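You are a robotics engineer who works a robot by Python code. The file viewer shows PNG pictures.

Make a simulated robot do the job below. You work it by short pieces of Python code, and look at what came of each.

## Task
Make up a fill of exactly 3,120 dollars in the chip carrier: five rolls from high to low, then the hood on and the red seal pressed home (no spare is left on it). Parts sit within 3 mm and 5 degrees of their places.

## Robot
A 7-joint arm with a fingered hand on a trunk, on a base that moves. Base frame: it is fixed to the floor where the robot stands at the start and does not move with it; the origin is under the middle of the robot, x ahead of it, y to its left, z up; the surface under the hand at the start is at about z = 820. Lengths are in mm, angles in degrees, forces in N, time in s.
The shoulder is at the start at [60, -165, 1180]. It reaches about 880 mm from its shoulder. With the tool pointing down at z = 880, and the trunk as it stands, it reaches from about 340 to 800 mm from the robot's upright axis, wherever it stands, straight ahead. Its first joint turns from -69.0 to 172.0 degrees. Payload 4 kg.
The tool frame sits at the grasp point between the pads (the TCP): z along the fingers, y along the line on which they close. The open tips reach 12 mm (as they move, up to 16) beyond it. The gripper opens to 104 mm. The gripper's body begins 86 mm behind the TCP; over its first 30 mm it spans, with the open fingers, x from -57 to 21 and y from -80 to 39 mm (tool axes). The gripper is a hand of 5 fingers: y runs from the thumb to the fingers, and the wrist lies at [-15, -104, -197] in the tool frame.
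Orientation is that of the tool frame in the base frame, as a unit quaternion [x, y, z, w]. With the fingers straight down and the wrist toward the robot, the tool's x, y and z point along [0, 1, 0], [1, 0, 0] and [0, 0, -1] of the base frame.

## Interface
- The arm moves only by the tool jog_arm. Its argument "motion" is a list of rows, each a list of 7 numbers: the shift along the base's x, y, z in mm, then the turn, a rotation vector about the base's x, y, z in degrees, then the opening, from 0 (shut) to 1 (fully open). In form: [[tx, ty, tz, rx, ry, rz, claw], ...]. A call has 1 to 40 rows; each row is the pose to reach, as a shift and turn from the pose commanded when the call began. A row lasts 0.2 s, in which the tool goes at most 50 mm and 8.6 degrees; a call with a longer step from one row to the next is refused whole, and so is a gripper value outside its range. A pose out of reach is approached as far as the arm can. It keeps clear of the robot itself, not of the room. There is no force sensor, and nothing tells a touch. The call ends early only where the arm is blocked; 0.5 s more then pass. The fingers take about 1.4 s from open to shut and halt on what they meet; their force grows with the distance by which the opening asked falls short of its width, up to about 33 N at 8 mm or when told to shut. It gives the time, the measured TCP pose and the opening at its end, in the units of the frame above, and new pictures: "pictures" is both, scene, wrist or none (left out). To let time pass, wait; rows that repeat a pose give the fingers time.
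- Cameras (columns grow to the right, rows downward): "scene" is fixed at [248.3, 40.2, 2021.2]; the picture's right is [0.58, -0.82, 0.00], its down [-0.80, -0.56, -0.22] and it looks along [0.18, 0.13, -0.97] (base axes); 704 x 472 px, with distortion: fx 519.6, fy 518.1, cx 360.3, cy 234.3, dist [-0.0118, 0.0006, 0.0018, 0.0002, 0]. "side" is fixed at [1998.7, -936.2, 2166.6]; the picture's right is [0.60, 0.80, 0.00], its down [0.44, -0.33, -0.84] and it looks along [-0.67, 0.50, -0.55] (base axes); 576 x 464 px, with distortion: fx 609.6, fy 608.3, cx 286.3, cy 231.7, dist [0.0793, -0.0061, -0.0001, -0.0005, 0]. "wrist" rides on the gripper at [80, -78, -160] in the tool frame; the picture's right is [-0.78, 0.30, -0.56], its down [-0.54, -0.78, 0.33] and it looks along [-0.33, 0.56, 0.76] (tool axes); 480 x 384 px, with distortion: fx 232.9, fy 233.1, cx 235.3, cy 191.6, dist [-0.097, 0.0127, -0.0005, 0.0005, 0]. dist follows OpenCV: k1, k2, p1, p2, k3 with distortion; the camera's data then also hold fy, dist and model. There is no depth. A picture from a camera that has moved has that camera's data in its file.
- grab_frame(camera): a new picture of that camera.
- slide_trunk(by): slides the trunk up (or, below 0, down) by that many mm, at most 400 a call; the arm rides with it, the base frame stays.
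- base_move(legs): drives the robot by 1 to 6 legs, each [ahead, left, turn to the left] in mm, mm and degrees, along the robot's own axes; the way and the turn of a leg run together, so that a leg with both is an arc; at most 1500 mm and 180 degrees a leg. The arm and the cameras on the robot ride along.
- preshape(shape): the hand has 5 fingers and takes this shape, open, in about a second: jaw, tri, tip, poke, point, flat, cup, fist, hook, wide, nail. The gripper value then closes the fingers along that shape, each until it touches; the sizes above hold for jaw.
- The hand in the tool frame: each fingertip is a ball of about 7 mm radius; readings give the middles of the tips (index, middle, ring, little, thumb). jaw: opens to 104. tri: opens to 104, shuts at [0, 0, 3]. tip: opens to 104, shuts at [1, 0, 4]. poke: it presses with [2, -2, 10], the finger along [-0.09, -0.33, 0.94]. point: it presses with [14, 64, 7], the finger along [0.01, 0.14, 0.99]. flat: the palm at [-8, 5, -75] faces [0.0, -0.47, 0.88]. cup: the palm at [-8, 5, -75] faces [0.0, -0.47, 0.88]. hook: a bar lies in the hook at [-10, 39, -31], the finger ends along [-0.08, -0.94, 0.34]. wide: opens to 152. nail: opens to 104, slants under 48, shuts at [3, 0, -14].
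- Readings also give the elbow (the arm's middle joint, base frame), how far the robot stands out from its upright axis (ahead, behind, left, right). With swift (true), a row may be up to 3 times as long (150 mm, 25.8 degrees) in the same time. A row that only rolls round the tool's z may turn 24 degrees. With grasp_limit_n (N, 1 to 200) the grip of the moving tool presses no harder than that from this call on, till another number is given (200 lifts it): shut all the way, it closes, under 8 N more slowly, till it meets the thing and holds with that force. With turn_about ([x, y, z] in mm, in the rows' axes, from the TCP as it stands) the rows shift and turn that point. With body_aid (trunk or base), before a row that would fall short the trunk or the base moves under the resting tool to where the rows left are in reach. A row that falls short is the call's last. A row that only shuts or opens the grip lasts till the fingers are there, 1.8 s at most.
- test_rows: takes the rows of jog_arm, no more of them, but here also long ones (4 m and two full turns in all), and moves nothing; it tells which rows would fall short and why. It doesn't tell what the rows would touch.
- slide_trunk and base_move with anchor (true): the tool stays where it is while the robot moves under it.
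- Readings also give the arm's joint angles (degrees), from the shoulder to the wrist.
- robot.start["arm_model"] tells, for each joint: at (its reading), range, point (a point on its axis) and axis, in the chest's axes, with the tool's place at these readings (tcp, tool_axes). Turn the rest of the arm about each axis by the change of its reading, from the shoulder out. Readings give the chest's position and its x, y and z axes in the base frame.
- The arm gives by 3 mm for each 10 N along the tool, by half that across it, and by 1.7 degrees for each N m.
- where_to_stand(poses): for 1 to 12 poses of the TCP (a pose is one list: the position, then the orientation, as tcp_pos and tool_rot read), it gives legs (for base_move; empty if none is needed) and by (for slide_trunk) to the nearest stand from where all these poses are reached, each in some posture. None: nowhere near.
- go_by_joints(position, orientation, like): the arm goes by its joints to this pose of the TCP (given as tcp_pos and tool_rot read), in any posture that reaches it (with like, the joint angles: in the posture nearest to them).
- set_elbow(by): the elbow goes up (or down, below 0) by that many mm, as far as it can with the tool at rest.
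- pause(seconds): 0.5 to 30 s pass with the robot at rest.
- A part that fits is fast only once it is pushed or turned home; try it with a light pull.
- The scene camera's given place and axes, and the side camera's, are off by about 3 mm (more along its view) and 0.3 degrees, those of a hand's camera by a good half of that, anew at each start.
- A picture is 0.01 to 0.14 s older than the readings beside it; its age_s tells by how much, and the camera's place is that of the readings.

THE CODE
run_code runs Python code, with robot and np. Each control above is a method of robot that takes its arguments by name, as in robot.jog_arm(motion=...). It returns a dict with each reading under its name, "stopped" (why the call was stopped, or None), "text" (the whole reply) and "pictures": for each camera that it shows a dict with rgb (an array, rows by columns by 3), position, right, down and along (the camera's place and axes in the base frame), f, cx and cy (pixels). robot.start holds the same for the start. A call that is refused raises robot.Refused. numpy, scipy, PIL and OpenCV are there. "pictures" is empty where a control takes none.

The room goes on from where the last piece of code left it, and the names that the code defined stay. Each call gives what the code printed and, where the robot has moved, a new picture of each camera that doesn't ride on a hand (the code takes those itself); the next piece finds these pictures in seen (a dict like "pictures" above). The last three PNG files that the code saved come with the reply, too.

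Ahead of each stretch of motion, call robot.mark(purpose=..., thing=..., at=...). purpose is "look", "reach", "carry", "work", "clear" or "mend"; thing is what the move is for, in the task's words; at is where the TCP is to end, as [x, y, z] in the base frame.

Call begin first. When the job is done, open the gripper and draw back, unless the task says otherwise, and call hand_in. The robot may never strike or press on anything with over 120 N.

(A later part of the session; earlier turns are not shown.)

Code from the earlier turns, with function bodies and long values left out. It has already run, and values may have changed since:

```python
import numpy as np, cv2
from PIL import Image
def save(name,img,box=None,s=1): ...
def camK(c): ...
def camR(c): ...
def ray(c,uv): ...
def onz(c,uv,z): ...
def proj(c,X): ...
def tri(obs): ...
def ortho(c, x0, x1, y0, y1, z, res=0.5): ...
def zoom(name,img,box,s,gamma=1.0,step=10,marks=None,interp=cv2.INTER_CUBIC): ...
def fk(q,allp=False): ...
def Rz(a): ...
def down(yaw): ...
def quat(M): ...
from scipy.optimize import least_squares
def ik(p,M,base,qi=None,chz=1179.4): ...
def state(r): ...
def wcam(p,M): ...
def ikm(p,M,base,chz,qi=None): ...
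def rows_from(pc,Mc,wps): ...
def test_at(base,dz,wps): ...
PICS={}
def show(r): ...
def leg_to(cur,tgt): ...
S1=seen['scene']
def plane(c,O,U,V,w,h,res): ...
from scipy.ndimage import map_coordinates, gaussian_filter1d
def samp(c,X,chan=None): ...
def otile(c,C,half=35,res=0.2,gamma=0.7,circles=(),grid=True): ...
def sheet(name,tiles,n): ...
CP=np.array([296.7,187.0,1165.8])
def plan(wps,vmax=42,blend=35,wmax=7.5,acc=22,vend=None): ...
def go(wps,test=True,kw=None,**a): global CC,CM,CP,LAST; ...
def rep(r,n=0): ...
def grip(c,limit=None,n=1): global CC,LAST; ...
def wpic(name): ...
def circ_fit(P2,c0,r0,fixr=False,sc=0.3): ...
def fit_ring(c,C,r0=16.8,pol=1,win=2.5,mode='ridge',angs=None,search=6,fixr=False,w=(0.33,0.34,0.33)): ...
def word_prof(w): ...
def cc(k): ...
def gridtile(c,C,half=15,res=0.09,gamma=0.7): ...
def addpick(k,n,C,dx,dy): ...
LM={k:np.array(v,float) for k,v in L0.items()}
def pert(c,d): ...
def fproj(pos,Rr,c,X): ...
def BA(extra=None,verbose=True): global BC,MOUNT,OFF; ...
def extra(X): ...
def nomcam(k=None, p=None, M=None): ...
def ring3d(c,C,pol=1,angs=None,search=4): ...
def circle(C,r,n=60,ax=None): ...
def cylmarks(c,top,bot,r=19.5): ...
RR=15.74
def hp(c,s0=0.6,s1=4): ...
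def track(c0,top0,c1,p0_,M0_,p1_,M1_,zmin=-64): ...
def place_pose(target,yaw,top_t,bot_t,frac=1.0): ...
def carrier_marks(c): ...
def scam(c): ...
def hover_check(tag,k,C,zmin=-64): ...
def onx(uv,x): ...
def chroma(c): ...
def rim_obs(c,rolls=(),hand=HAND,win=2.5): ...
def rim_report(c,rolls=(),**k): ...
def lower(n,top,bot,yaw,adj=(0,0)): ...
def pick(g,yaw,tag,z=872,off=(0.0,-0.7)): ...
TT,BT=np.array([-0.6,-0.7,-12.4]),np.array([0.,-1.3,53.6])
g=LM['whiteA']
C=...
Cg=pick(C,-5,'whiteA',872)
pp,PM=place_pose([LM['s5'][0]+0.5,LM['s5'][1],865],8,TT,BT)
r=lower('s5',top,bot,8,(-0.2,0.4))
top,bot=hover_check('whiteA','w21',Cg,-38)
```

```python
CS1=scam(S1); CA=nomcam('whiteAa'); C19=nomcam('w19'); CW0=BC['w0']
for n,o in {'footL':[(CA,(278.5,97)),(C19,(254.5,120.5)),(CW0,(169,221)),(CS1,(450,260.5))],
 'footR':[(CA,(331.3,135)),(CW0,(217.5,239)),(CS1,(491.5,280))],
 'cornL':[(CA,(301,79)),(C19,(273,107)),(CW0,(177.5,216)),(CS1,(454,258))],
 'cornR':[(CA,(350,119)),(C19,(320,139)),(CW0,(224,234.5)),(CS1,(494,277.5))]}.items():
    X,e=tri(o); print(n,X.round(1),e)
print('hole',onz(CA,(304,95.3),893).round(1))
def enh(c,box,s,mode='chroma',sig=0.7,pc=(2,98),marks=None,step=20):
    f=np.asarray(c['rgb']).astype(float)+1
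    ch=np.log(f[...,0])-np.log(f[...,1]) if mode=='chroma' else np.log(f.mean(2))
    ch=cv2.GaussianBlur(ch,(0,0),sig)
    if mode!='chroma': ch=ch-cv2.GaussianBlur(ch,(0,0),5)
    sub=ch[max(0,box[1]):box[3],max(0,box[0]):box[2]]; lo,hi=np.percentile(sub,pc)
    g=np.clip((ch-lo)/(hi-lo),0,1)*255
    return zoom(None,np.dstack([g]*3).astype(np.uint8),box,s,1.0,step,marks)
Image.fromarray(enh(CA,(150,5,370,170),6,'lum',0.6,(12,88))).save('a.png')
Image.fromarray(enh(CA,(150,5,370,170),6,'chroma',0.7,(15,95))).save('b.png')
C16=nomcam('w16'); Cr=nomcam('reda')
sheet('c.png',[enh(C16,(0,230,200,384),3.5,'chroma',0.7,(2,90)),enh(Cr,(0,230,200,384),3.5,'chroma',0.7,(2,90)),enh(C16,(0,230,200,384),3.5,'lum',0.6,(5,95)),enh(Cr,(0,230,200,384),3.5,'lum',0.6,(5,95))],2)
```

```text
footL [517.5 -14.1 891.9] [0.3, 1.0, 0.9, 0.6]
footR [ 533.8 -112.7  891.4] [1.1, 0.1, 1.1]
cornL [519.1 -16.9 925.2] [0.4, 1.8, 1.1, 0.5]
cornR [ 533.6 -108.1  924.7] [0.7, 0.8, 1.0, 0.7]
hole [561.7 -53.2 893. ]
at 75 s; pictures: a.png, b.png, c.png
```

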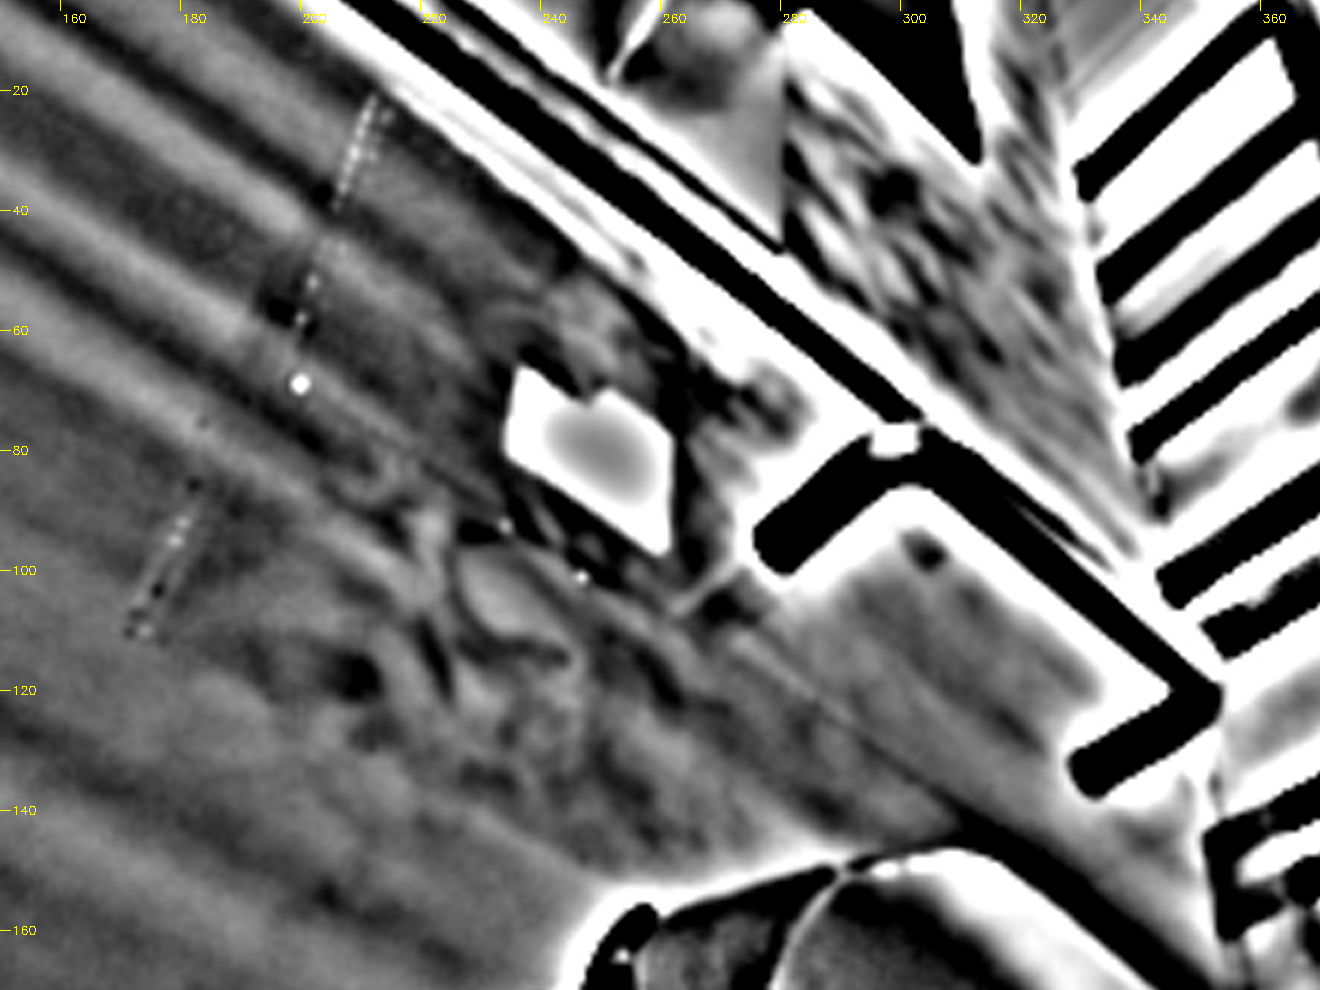

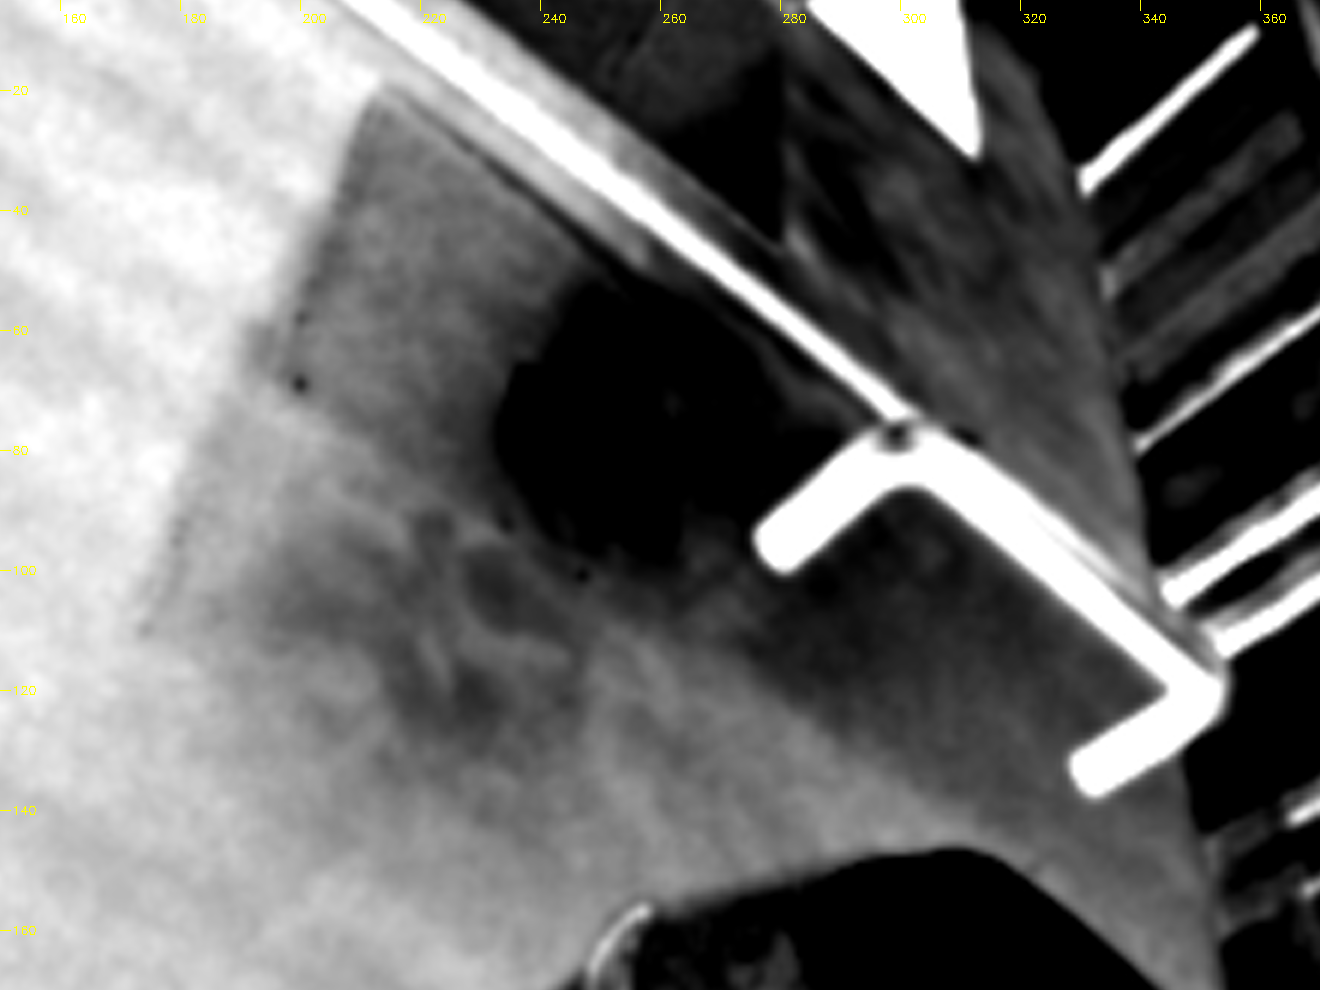

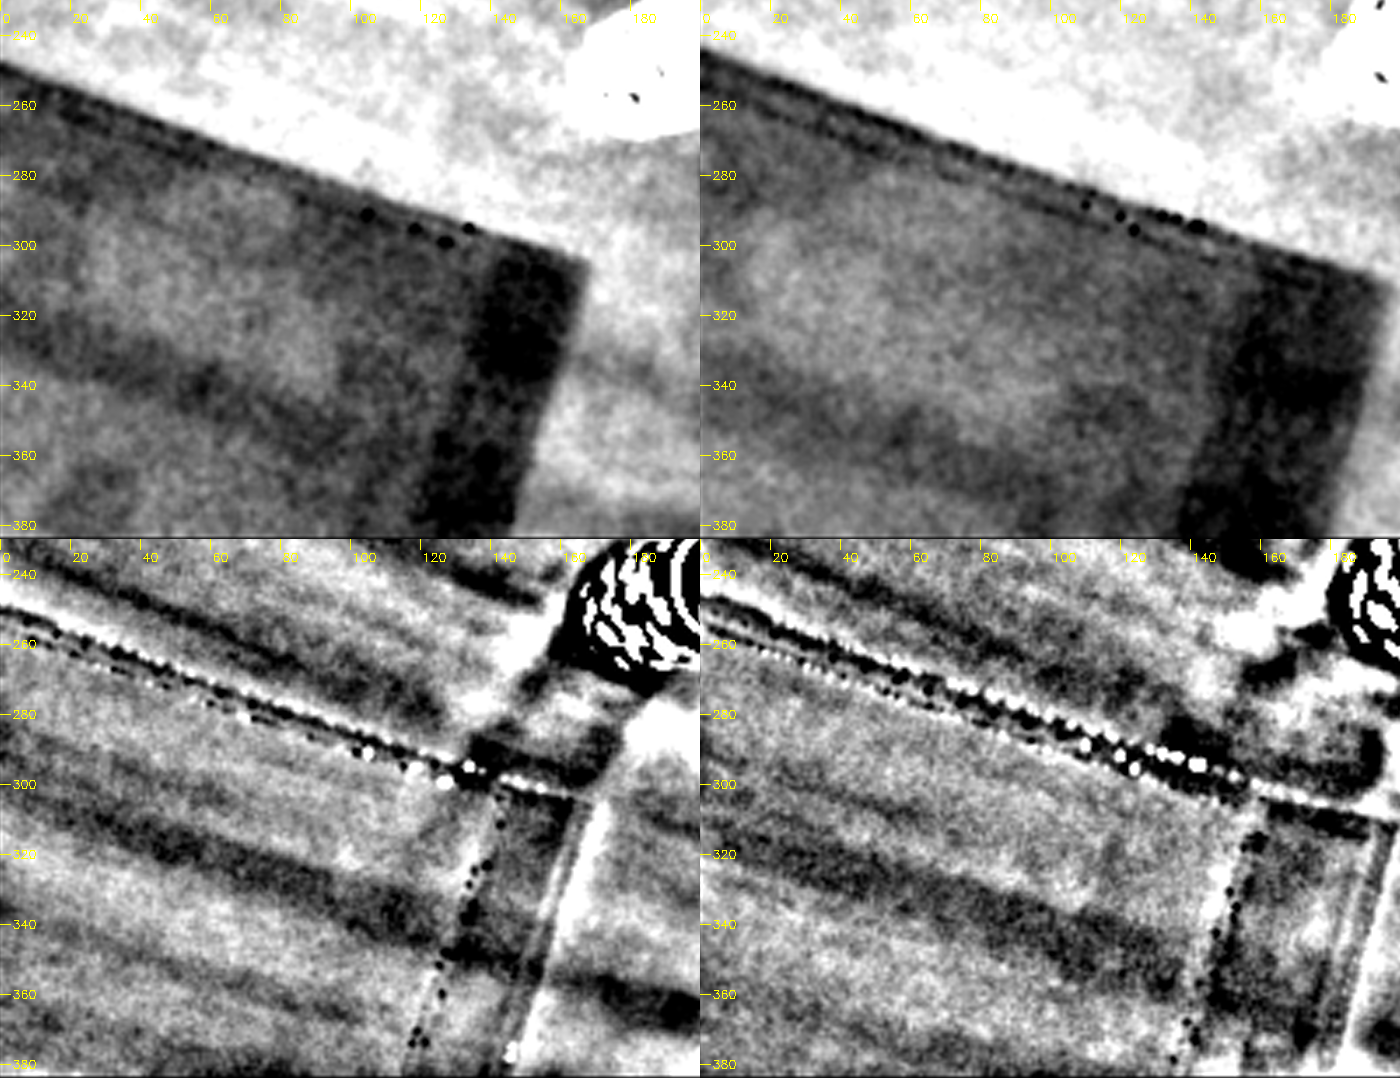

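```python
robot.mark(purpose='clear',thing='white $20 roll',at=list(CP+[0,0,55]))
r=grip(0.54)
H=np.array([525.7,-63.4,926]); robot.mark(purpose='reach',thing='hood',at=[H[0],H[1],929])
r=go([(CP+[0,0,58],None,None),((400,20,990),9.4,0.45),((H[0]-8,H[1]+4,985),9.4,0.4)],blend=[24,60])
if r:
    wpic('h1'); c=nomcam('h1')
    zoom('a.png',c['rgb'],(0,0,480,384),3,0.9,20);
    Image.fromarray(enh(c,(40,130,330,384),4.5,'chroma',0.6,(35,97))).save('b.png')
    Image.fromarray(enh(c,(40,130,330,384),4.5,'lum',0.5,(12,88))).save('c.png')
```

```text
rows 1 t 76.7 stopped None cmd [226.9 136.6 884.6] err [-1.3  0.8 -0.4] [0.1  0.16 0.19] w 56.5 q [82.5, 30.0, -118.3, 138.2, 31.3, -97.4, 128.4] chest [-123.7, 50.1, 1227.1]
[[9.8, 35.2, 4.0], [-8.7, 34.9, 3.9], [-24.6, -5.9, -56.7], [-37.4, -8.0, -62.5], [-0.5, -37.0, 3.6]]
rows 12 t 79.6 stopped None cmd [517.7 -59.4 985. ] err [-1.5  0.8  0.3] [0.13 0.34 0.26] w 42.2 q [98.1, 71.1, -108.9, 106.1, 58.0, -55.1, 58.2] chest [-122.8, 48.0, 1237.8]
h1 cam in cmd tool [  79.4  -78.9 -162.7]
at 80 s; pictures: scene, side, a.png, b.png, c.png
```

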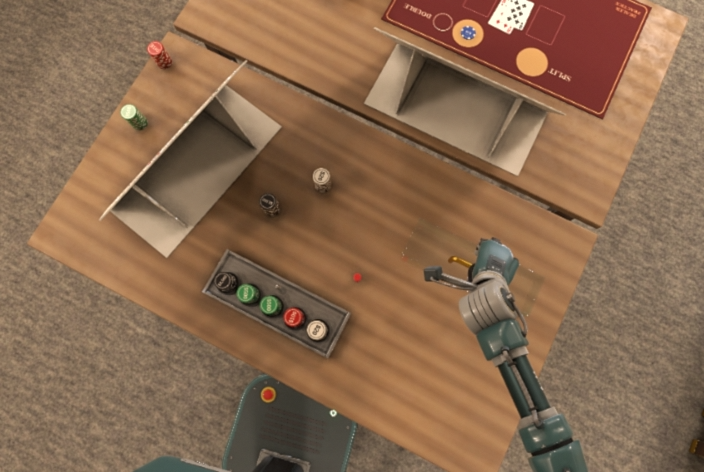

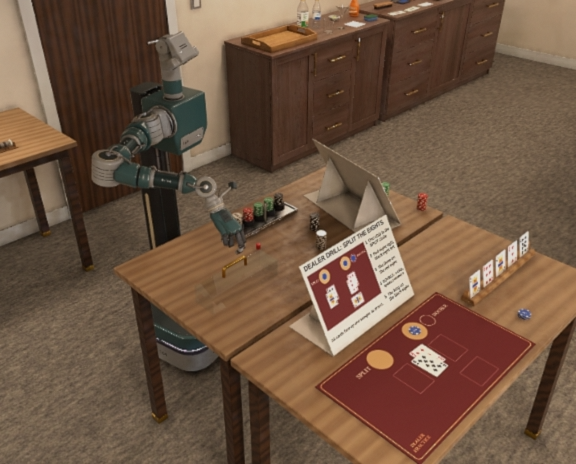

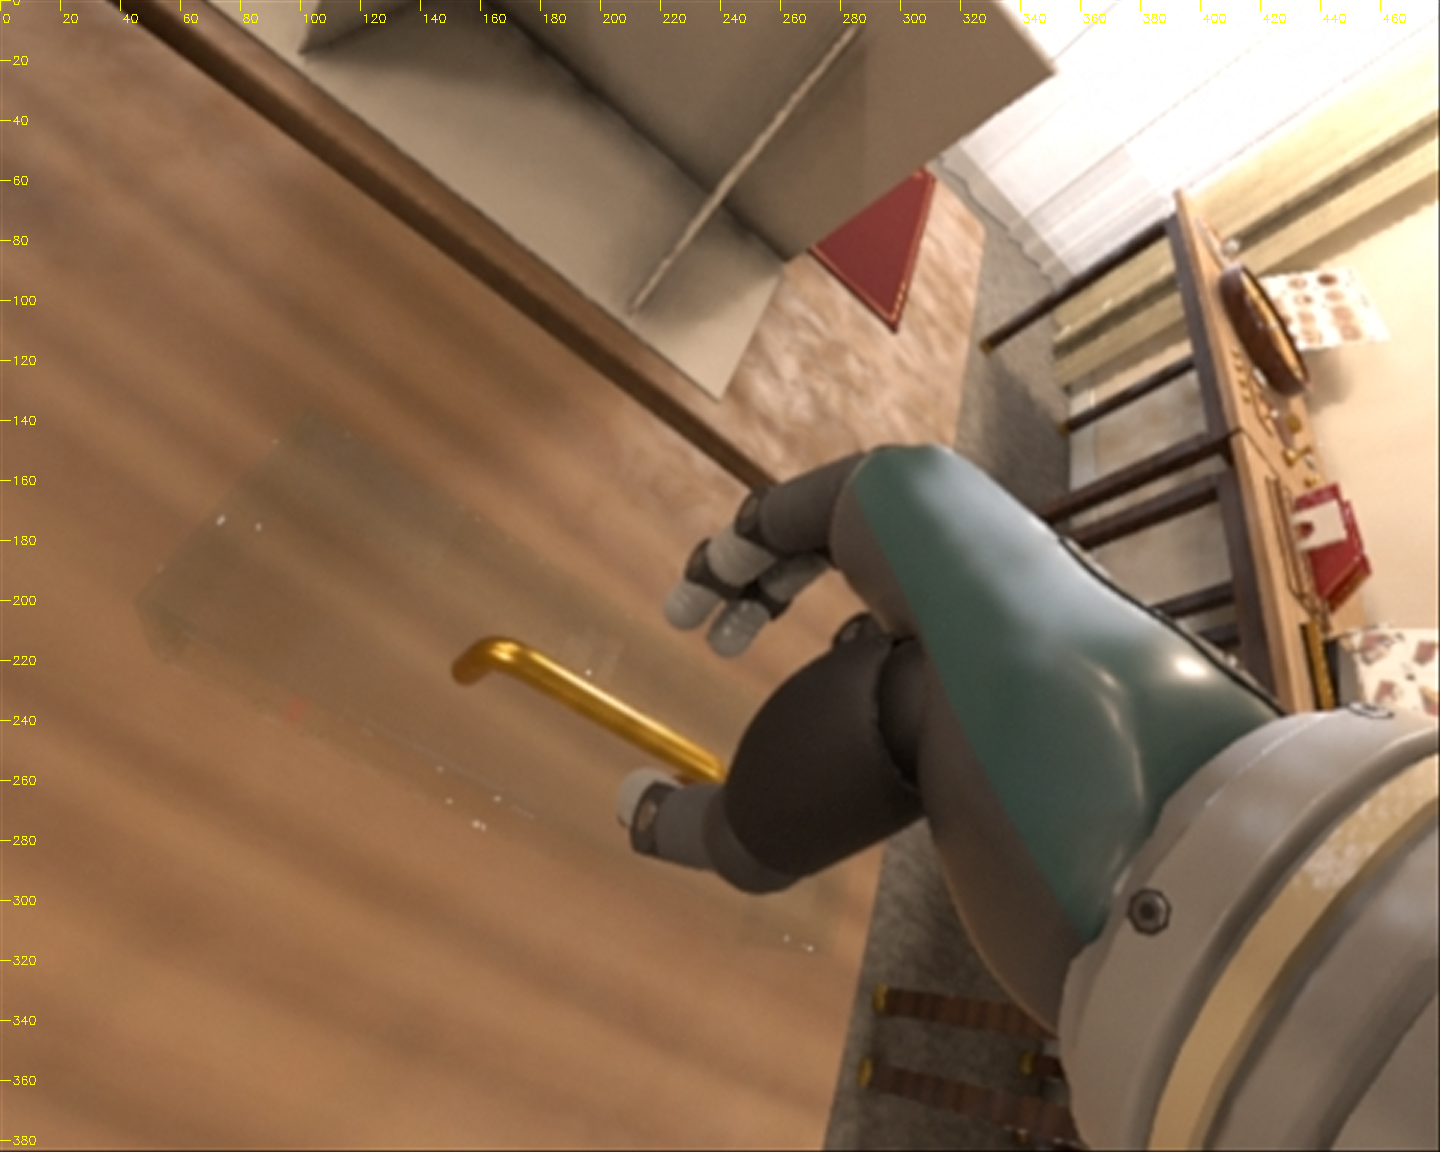

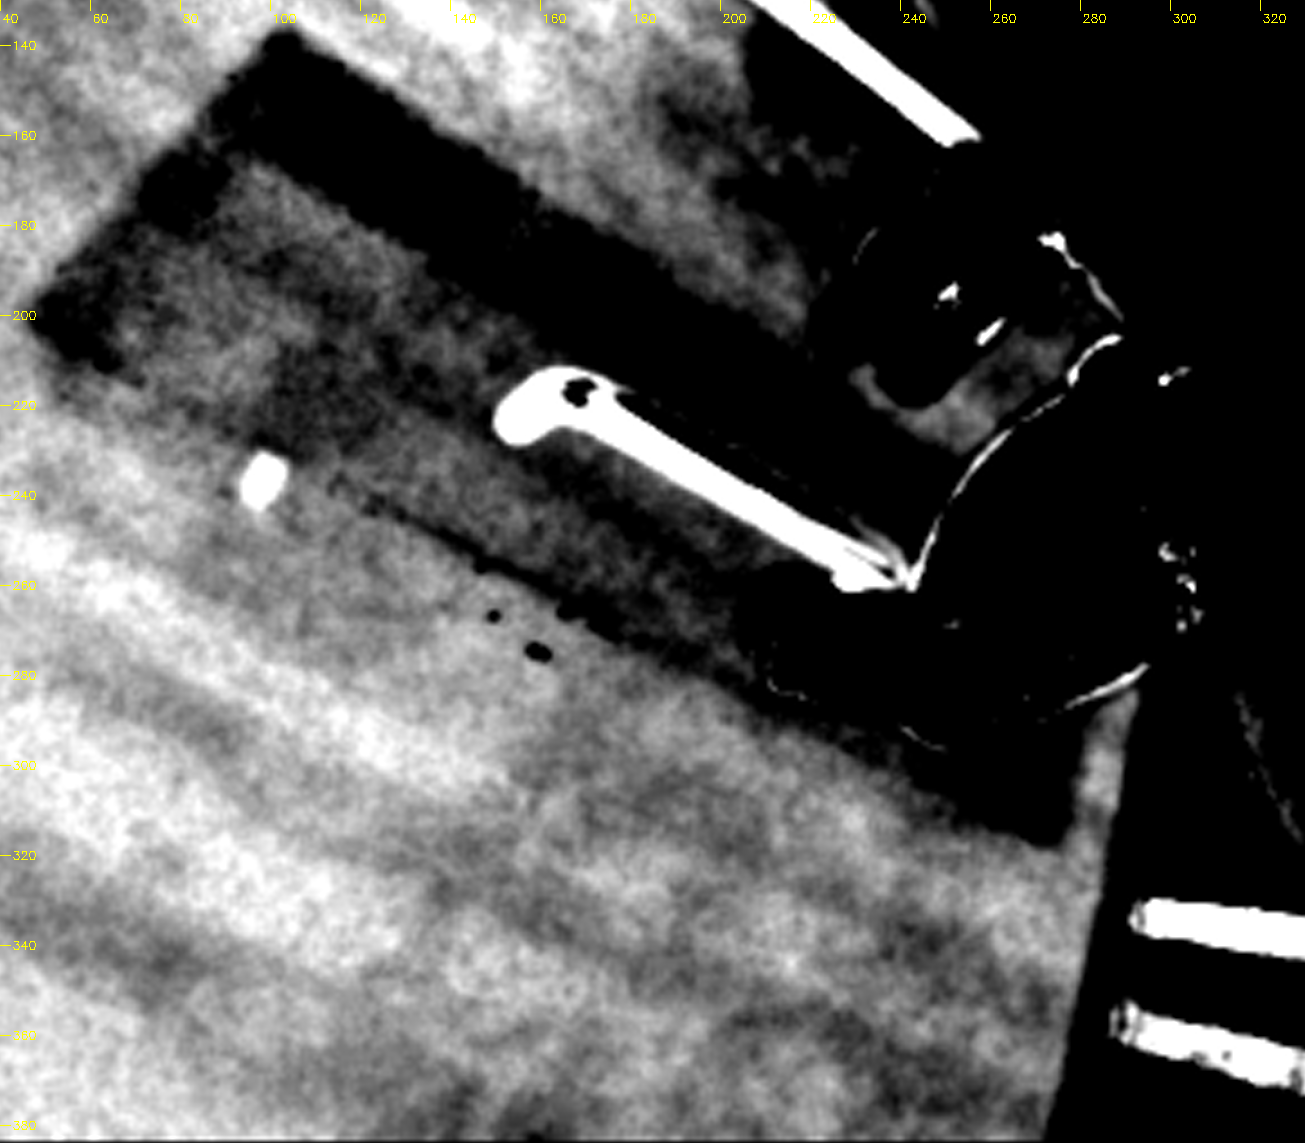

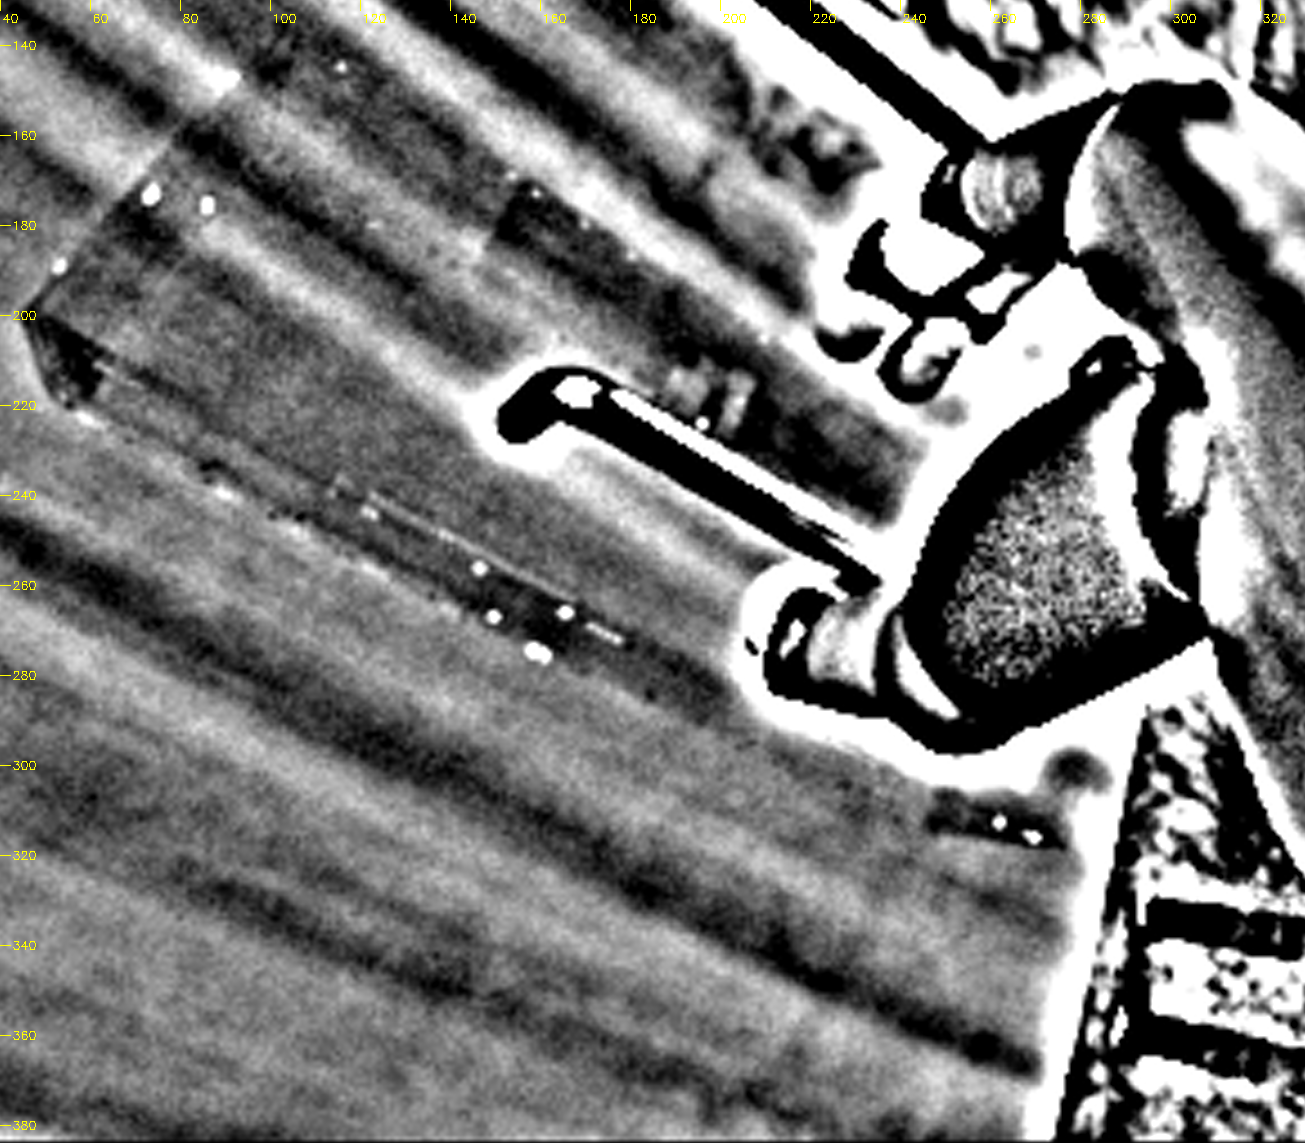

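```python
from scipy.ndimage import spline_filter
def hframe(h): 
    a=np.radians(h[2]); return np.array([h[0],h[1],0.]),np.array([np.cos(a),np.sin(a),0]),np.array([-np.sin(a),np.cos(a),0])
def handle_pts(L,zb,zf):
    # local (v,u,z) axis points and axis directions
    P_=[((0,u,zb),(0,1,0)) for u in np.arange(-L+12,L-11,3.)]
    for s in (-1,1): P_+=[((0,s*L,z),(0,0,1)) for z in np.arange(zf+5,zb-11,2.5)]
    return np.array([p for p,d in P_],float),np.array([d for p,d in P_],float)
def cyl_edges(c,X,D,r,mask=None,win=2.0,occl=None):
    im=np.asarray(c['rgb']).astype(float); im=np.dstack([spline_filter(im[...,k]) for k in range(3)]); out=[]
    for i,(x,d) in enumerate(zip(X,D)):
        w=x-c['position']; n=np.cross(d,w); n/=np.linalg.norm(n)
        for s in (-1,1):
            uv=proj(c,x+s*r*n)[0]
            if not(3<uv[0]<im.shape[1]-4 and 3<uv[1]<im.shape[0]-4): continue
            if mask is not None and cv2.pointPolygonTest(mask,(float(uv[0]),float(uv[1])),True)>-2.5: continue
            t=np.arange(-win-.6,win+.61,0.1); p=proj(c,x+s*(r+t)[:,None]*n)
            v=np.stack([map_coordinates(im[...,k],[p[:,1],p[:,0]],order=3,prefilter=False) for k in range(3)],1)
            ch=v[:,0]*0.55-v[:,2]
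            g=-np.gradient(gaussian_filter1d(ch,2)); j=g[6:-6].argmax()+6
            if 6<j<len(t)-7: out.append((i,s,p[j],g[j]))
    return out
HOPEN=np.array([(204,262),(212,254),(226,257),(240,258),(245,232),(262,216),(248,221),(234,219),(219,205),(228,180),(247,158),(283,146),(315,143),(432,230),(480,230),(480,384),(352,384),(352,345),(305,278),(262,300),(240,296),(205,285)],np.float32)
HV={'h1':nomcam('h1'),'whiteAa':CA,'w19':C19,'w0':CW0,'s1':CS1}
def fit_handle(HV,x0):
    x=np.r_[x0,np.zeros(3*len(HV))]
    for it in range(3):
        O,v,u=hframe(x); B=np.c_[v,u,[0,0,1]]; Pl,Dl=handle_pts(50,926,892); Pl2=Pl.copy()
        def geo(x):
            O,v,u=hframe(x); B=np.c_[v,u,[0,0,1]]; Q=Pl.copy(); bar=Dl[:,1]==1; Q[bar,2]=x[4]; Q[~bar,1]=np.sign(Q[~bar,1])*x[3]; return O+Q@B.T,Dl@B.T
        X,D=geo(x); E=[]
        for j,(k,c) in enumerate(HV.items()):
            for i,s,p,g in cyl_edges(c,X+x[6+3*j:9+3*j],D,x[5],HOPEN if k!='s1' else None,2.0 if k not in('s1','w0') else 3): E.append((j,i,s,*ray(c,p),np.linalg.norm(X[i]-c['position'])/c['f']))
        def f(x):
            X,D=geo(x); r=[]
            for j,i,s,o,d,px in E:
                n=np.cross(D[i],d); n/=np.linalg.norm(n); r.append((-(X[i]+x[6+3*j:9+3*j]-o)@n-s*x[5])/(0.3*px))
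            return np.r_[r,x[6:]/0.25]
        s_=least_squares(f,x,loss='cauchy'); x=s_.x
    print('handle',x[:6].round(2),'view offs',x[6:].reshape(-1,3).round(1).tolist(),'n',len(E),'med res',np.median(np.abs(f(x)[:len(E)])).round(2)); return x
hx=fit_handle(HV,[525.7,-63.4,9.4,50,926,5])
def boxpts(h,v0,v1,hl,z0,z1,du=0):
    O,v,u=hframe(h); q=[O+v*a+u*(b+du) for a,b in [(v0,hl),(v1,hl),(v1,-hl),(v0,-hl)]]; L=[]
    for i in range(4):
        for z in (z0,z1): L.append(np.linspace(q[i]+[0,0,z],q[(i+1)%4]+[0,0,z],40 if i%2 else 14))
        L.append(np.linspace(q[i]+[0,0,z0],q[i]+[0,0,z1],8))
    return np.vstack(L)
def hortho(c,h,z,vr=(-70,90),ur=(-180,180),res=0.3):
    O,v,u=hframe(h); return plane(c,O+v*vr[1]+u*ur[1]+[0,0,z],-u,-v,ur[1]-ur[0],vr[1]-vr[0],res)
def chro(o,sig=2.5,pc=(10,95)):
    f=o.astype(float)+1; ch=cv2.GaussianBlur(np.log(f[...,0])-np.log(f[...,1]),(0,0),sig); m=(ch>0.2)&(ch<0.5); lo,hi=np.percentile(ch[m],pc)
    return np.dstack([np.clip((ch-lo)/(hi-lo),0,1)*255]*3).astype(np.uint8)
def ticks(o,vr=(-70,90),ur=(-180,180),res=0.3):
    o=np.ascontiguousarray(o)
    for a in range(-60,90,10):
        for b in range(-170,180,10): cv2.circle(o,(int(round((ur[1]-b)/res)),int(round((vr[1]-a)/res))),1,(255,0,0) if a%50==0 or b%50==0 else (0,160,255),-1)
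    return o
sheet('a.png',[ticks(chro(hortho(HV[k],hx,892))) for k in ['h1','s1']],1)
sheet('b.png',[ticks(chro(hortho(c,hx,892))) for c in [C16,CW0]],1)
o=hortho(HV['h1'],hx,892,(10,70),(-40,40),0.08).astype(float); o=(o-o.mean((0,1)))*5+128
o2=hortho(CA,hx,892,(10,70),(-40,40),0.08).astype(float); o2=(o2-np.median(o2,(0,1)))*3+128
tl=[]
for t in (o,o2):
    t=np.ascontiguousarray(np.clip(t,0,255).astype(np.uint8))
    for a in range(10,71,5):
        for b in range(-40,41,5): cv2.circle(t,(int((40-b)/.08),int((70-a)/.08)),2,(255,0,0) if (b==0 or a==40) else (0,160,255),-1)
    tl.append(t)
sheet('c.png',tl,1)
```

```text
handle [526.01 -63.08   8.89  49.86 926.98   5.15] view offs [[-1.7, 1.1, -0.0], [-0.0, -0.1, 0.1], [-0.1, -1.7, -0.6], [0.4, 0.1, 0.0], [0.0, -0.0, 0.0]] n 362 med res 0.5
at 80 s; pictures: a.png, b.png, c.png
```

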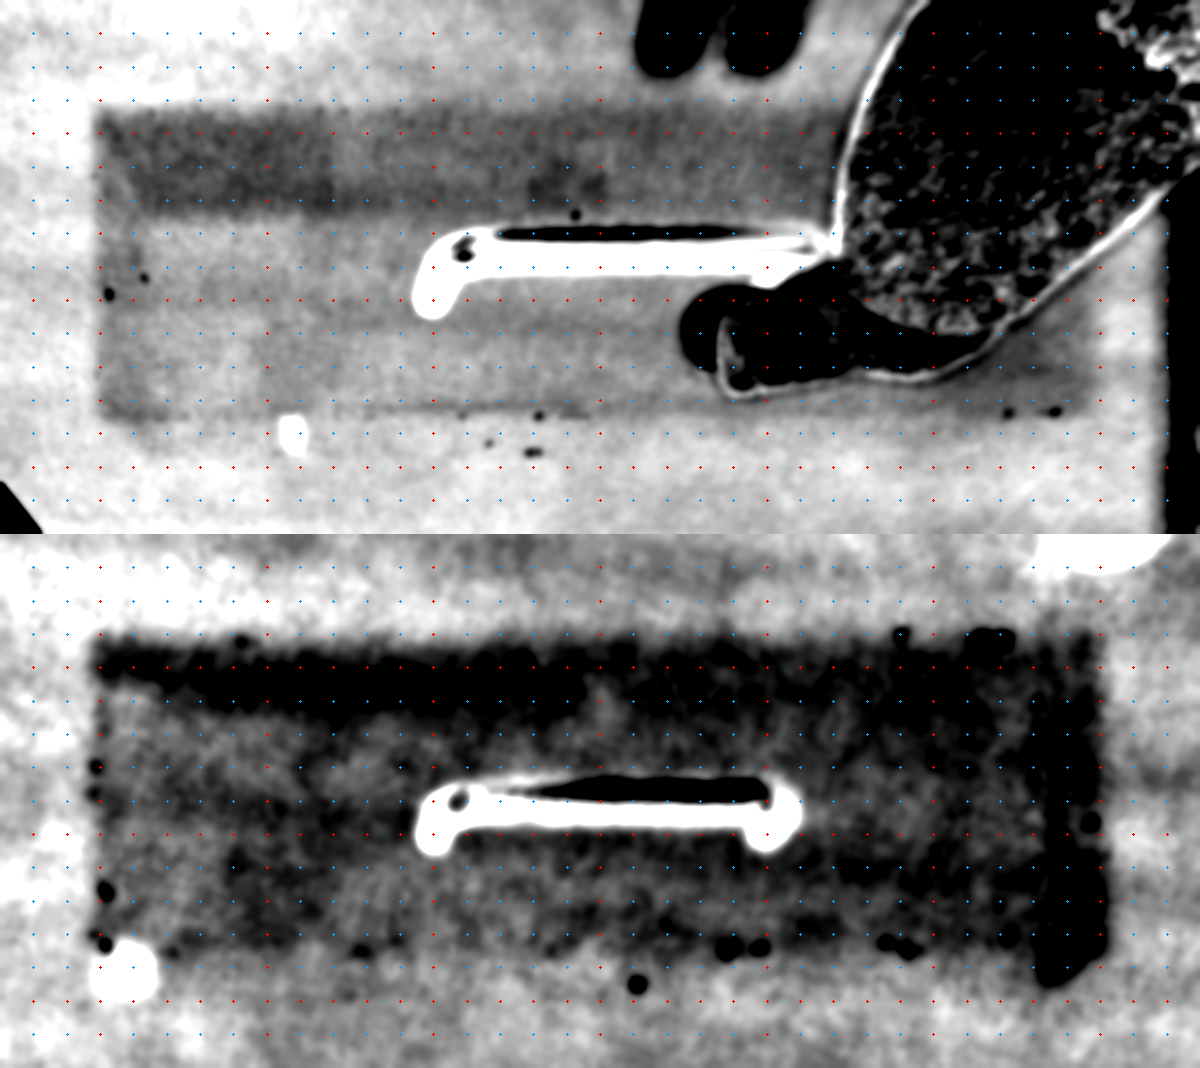

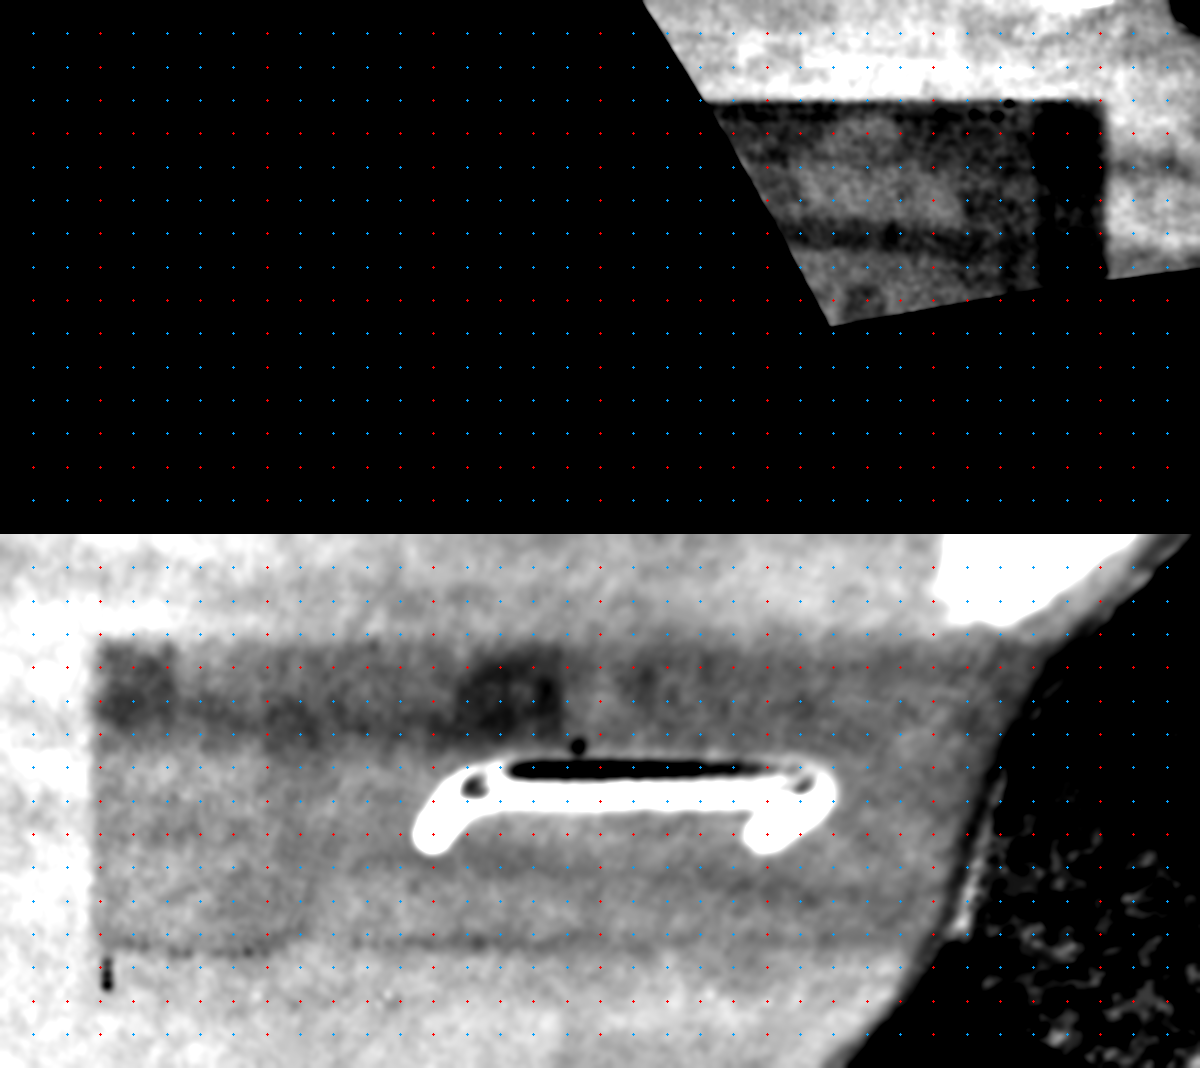

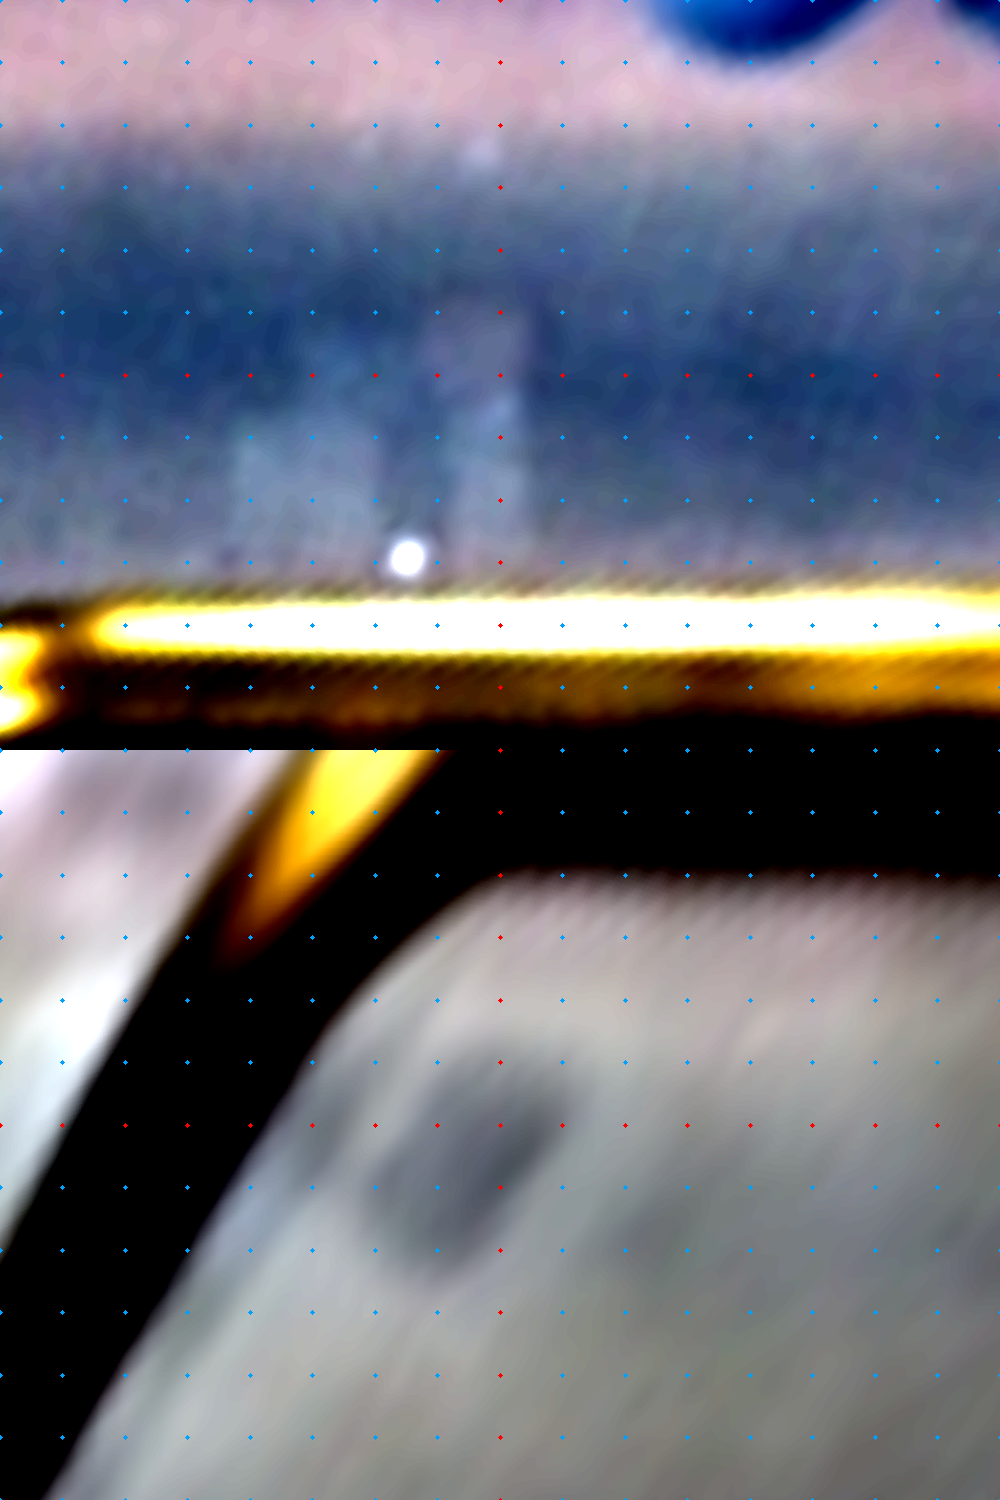

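```python
r=go([((525.5,-62.6,955),8.7,0.32),((525.5,-62.6,928),8.7,0.3)],vmax=25,blend=14)
print(r['fingertips'])
wpic('h2'); c=nomcam('h2')
zoom('a.png',c['rgb'],(120,150,300,310),7,0.9,10);
Image.fromarray(ticks(chro(hortho(c,hx,892)))).save('b.png')
HV['h2']=c
hx=fit_handle(HV,hx[:6])
```

```text
rows 4 t 80.9 stopped None cmd [525.5 -62.6 928. ] err [-2.3  0.7  0.5] [0.24 0.1  0.06] w 30.0 q [90.6, 68.9, -109.9, 102.2, 51.1, -48.7, 63.8] chest [-122.6, 48.1, 1237.8]
[[8.9, 22.1, 4.3], [-9.3, 21.6, 3.7], [-24.6, -7.3, -55.9], [-36.4, -8.0, -61.3], [0.3, -21.7, 3.1]]
h2 cam in cmd tool [  79.7  -79.6 -162.3]
handle [526.41 -63.07   9.03  49.95 926.99   5.23] view offs [[0.3, 0.5, 0.1], [-0.1, -0.4, -0.0], [-0.0, -1.9, -0.8], [0.1, 0.1, 0.1], [-0.2, -0.1, -0.0], [-5.6, 0.9, 12.8]] n 398 med res 0.49
at 81 s; pictures: scene, side, a.png, b.png
```

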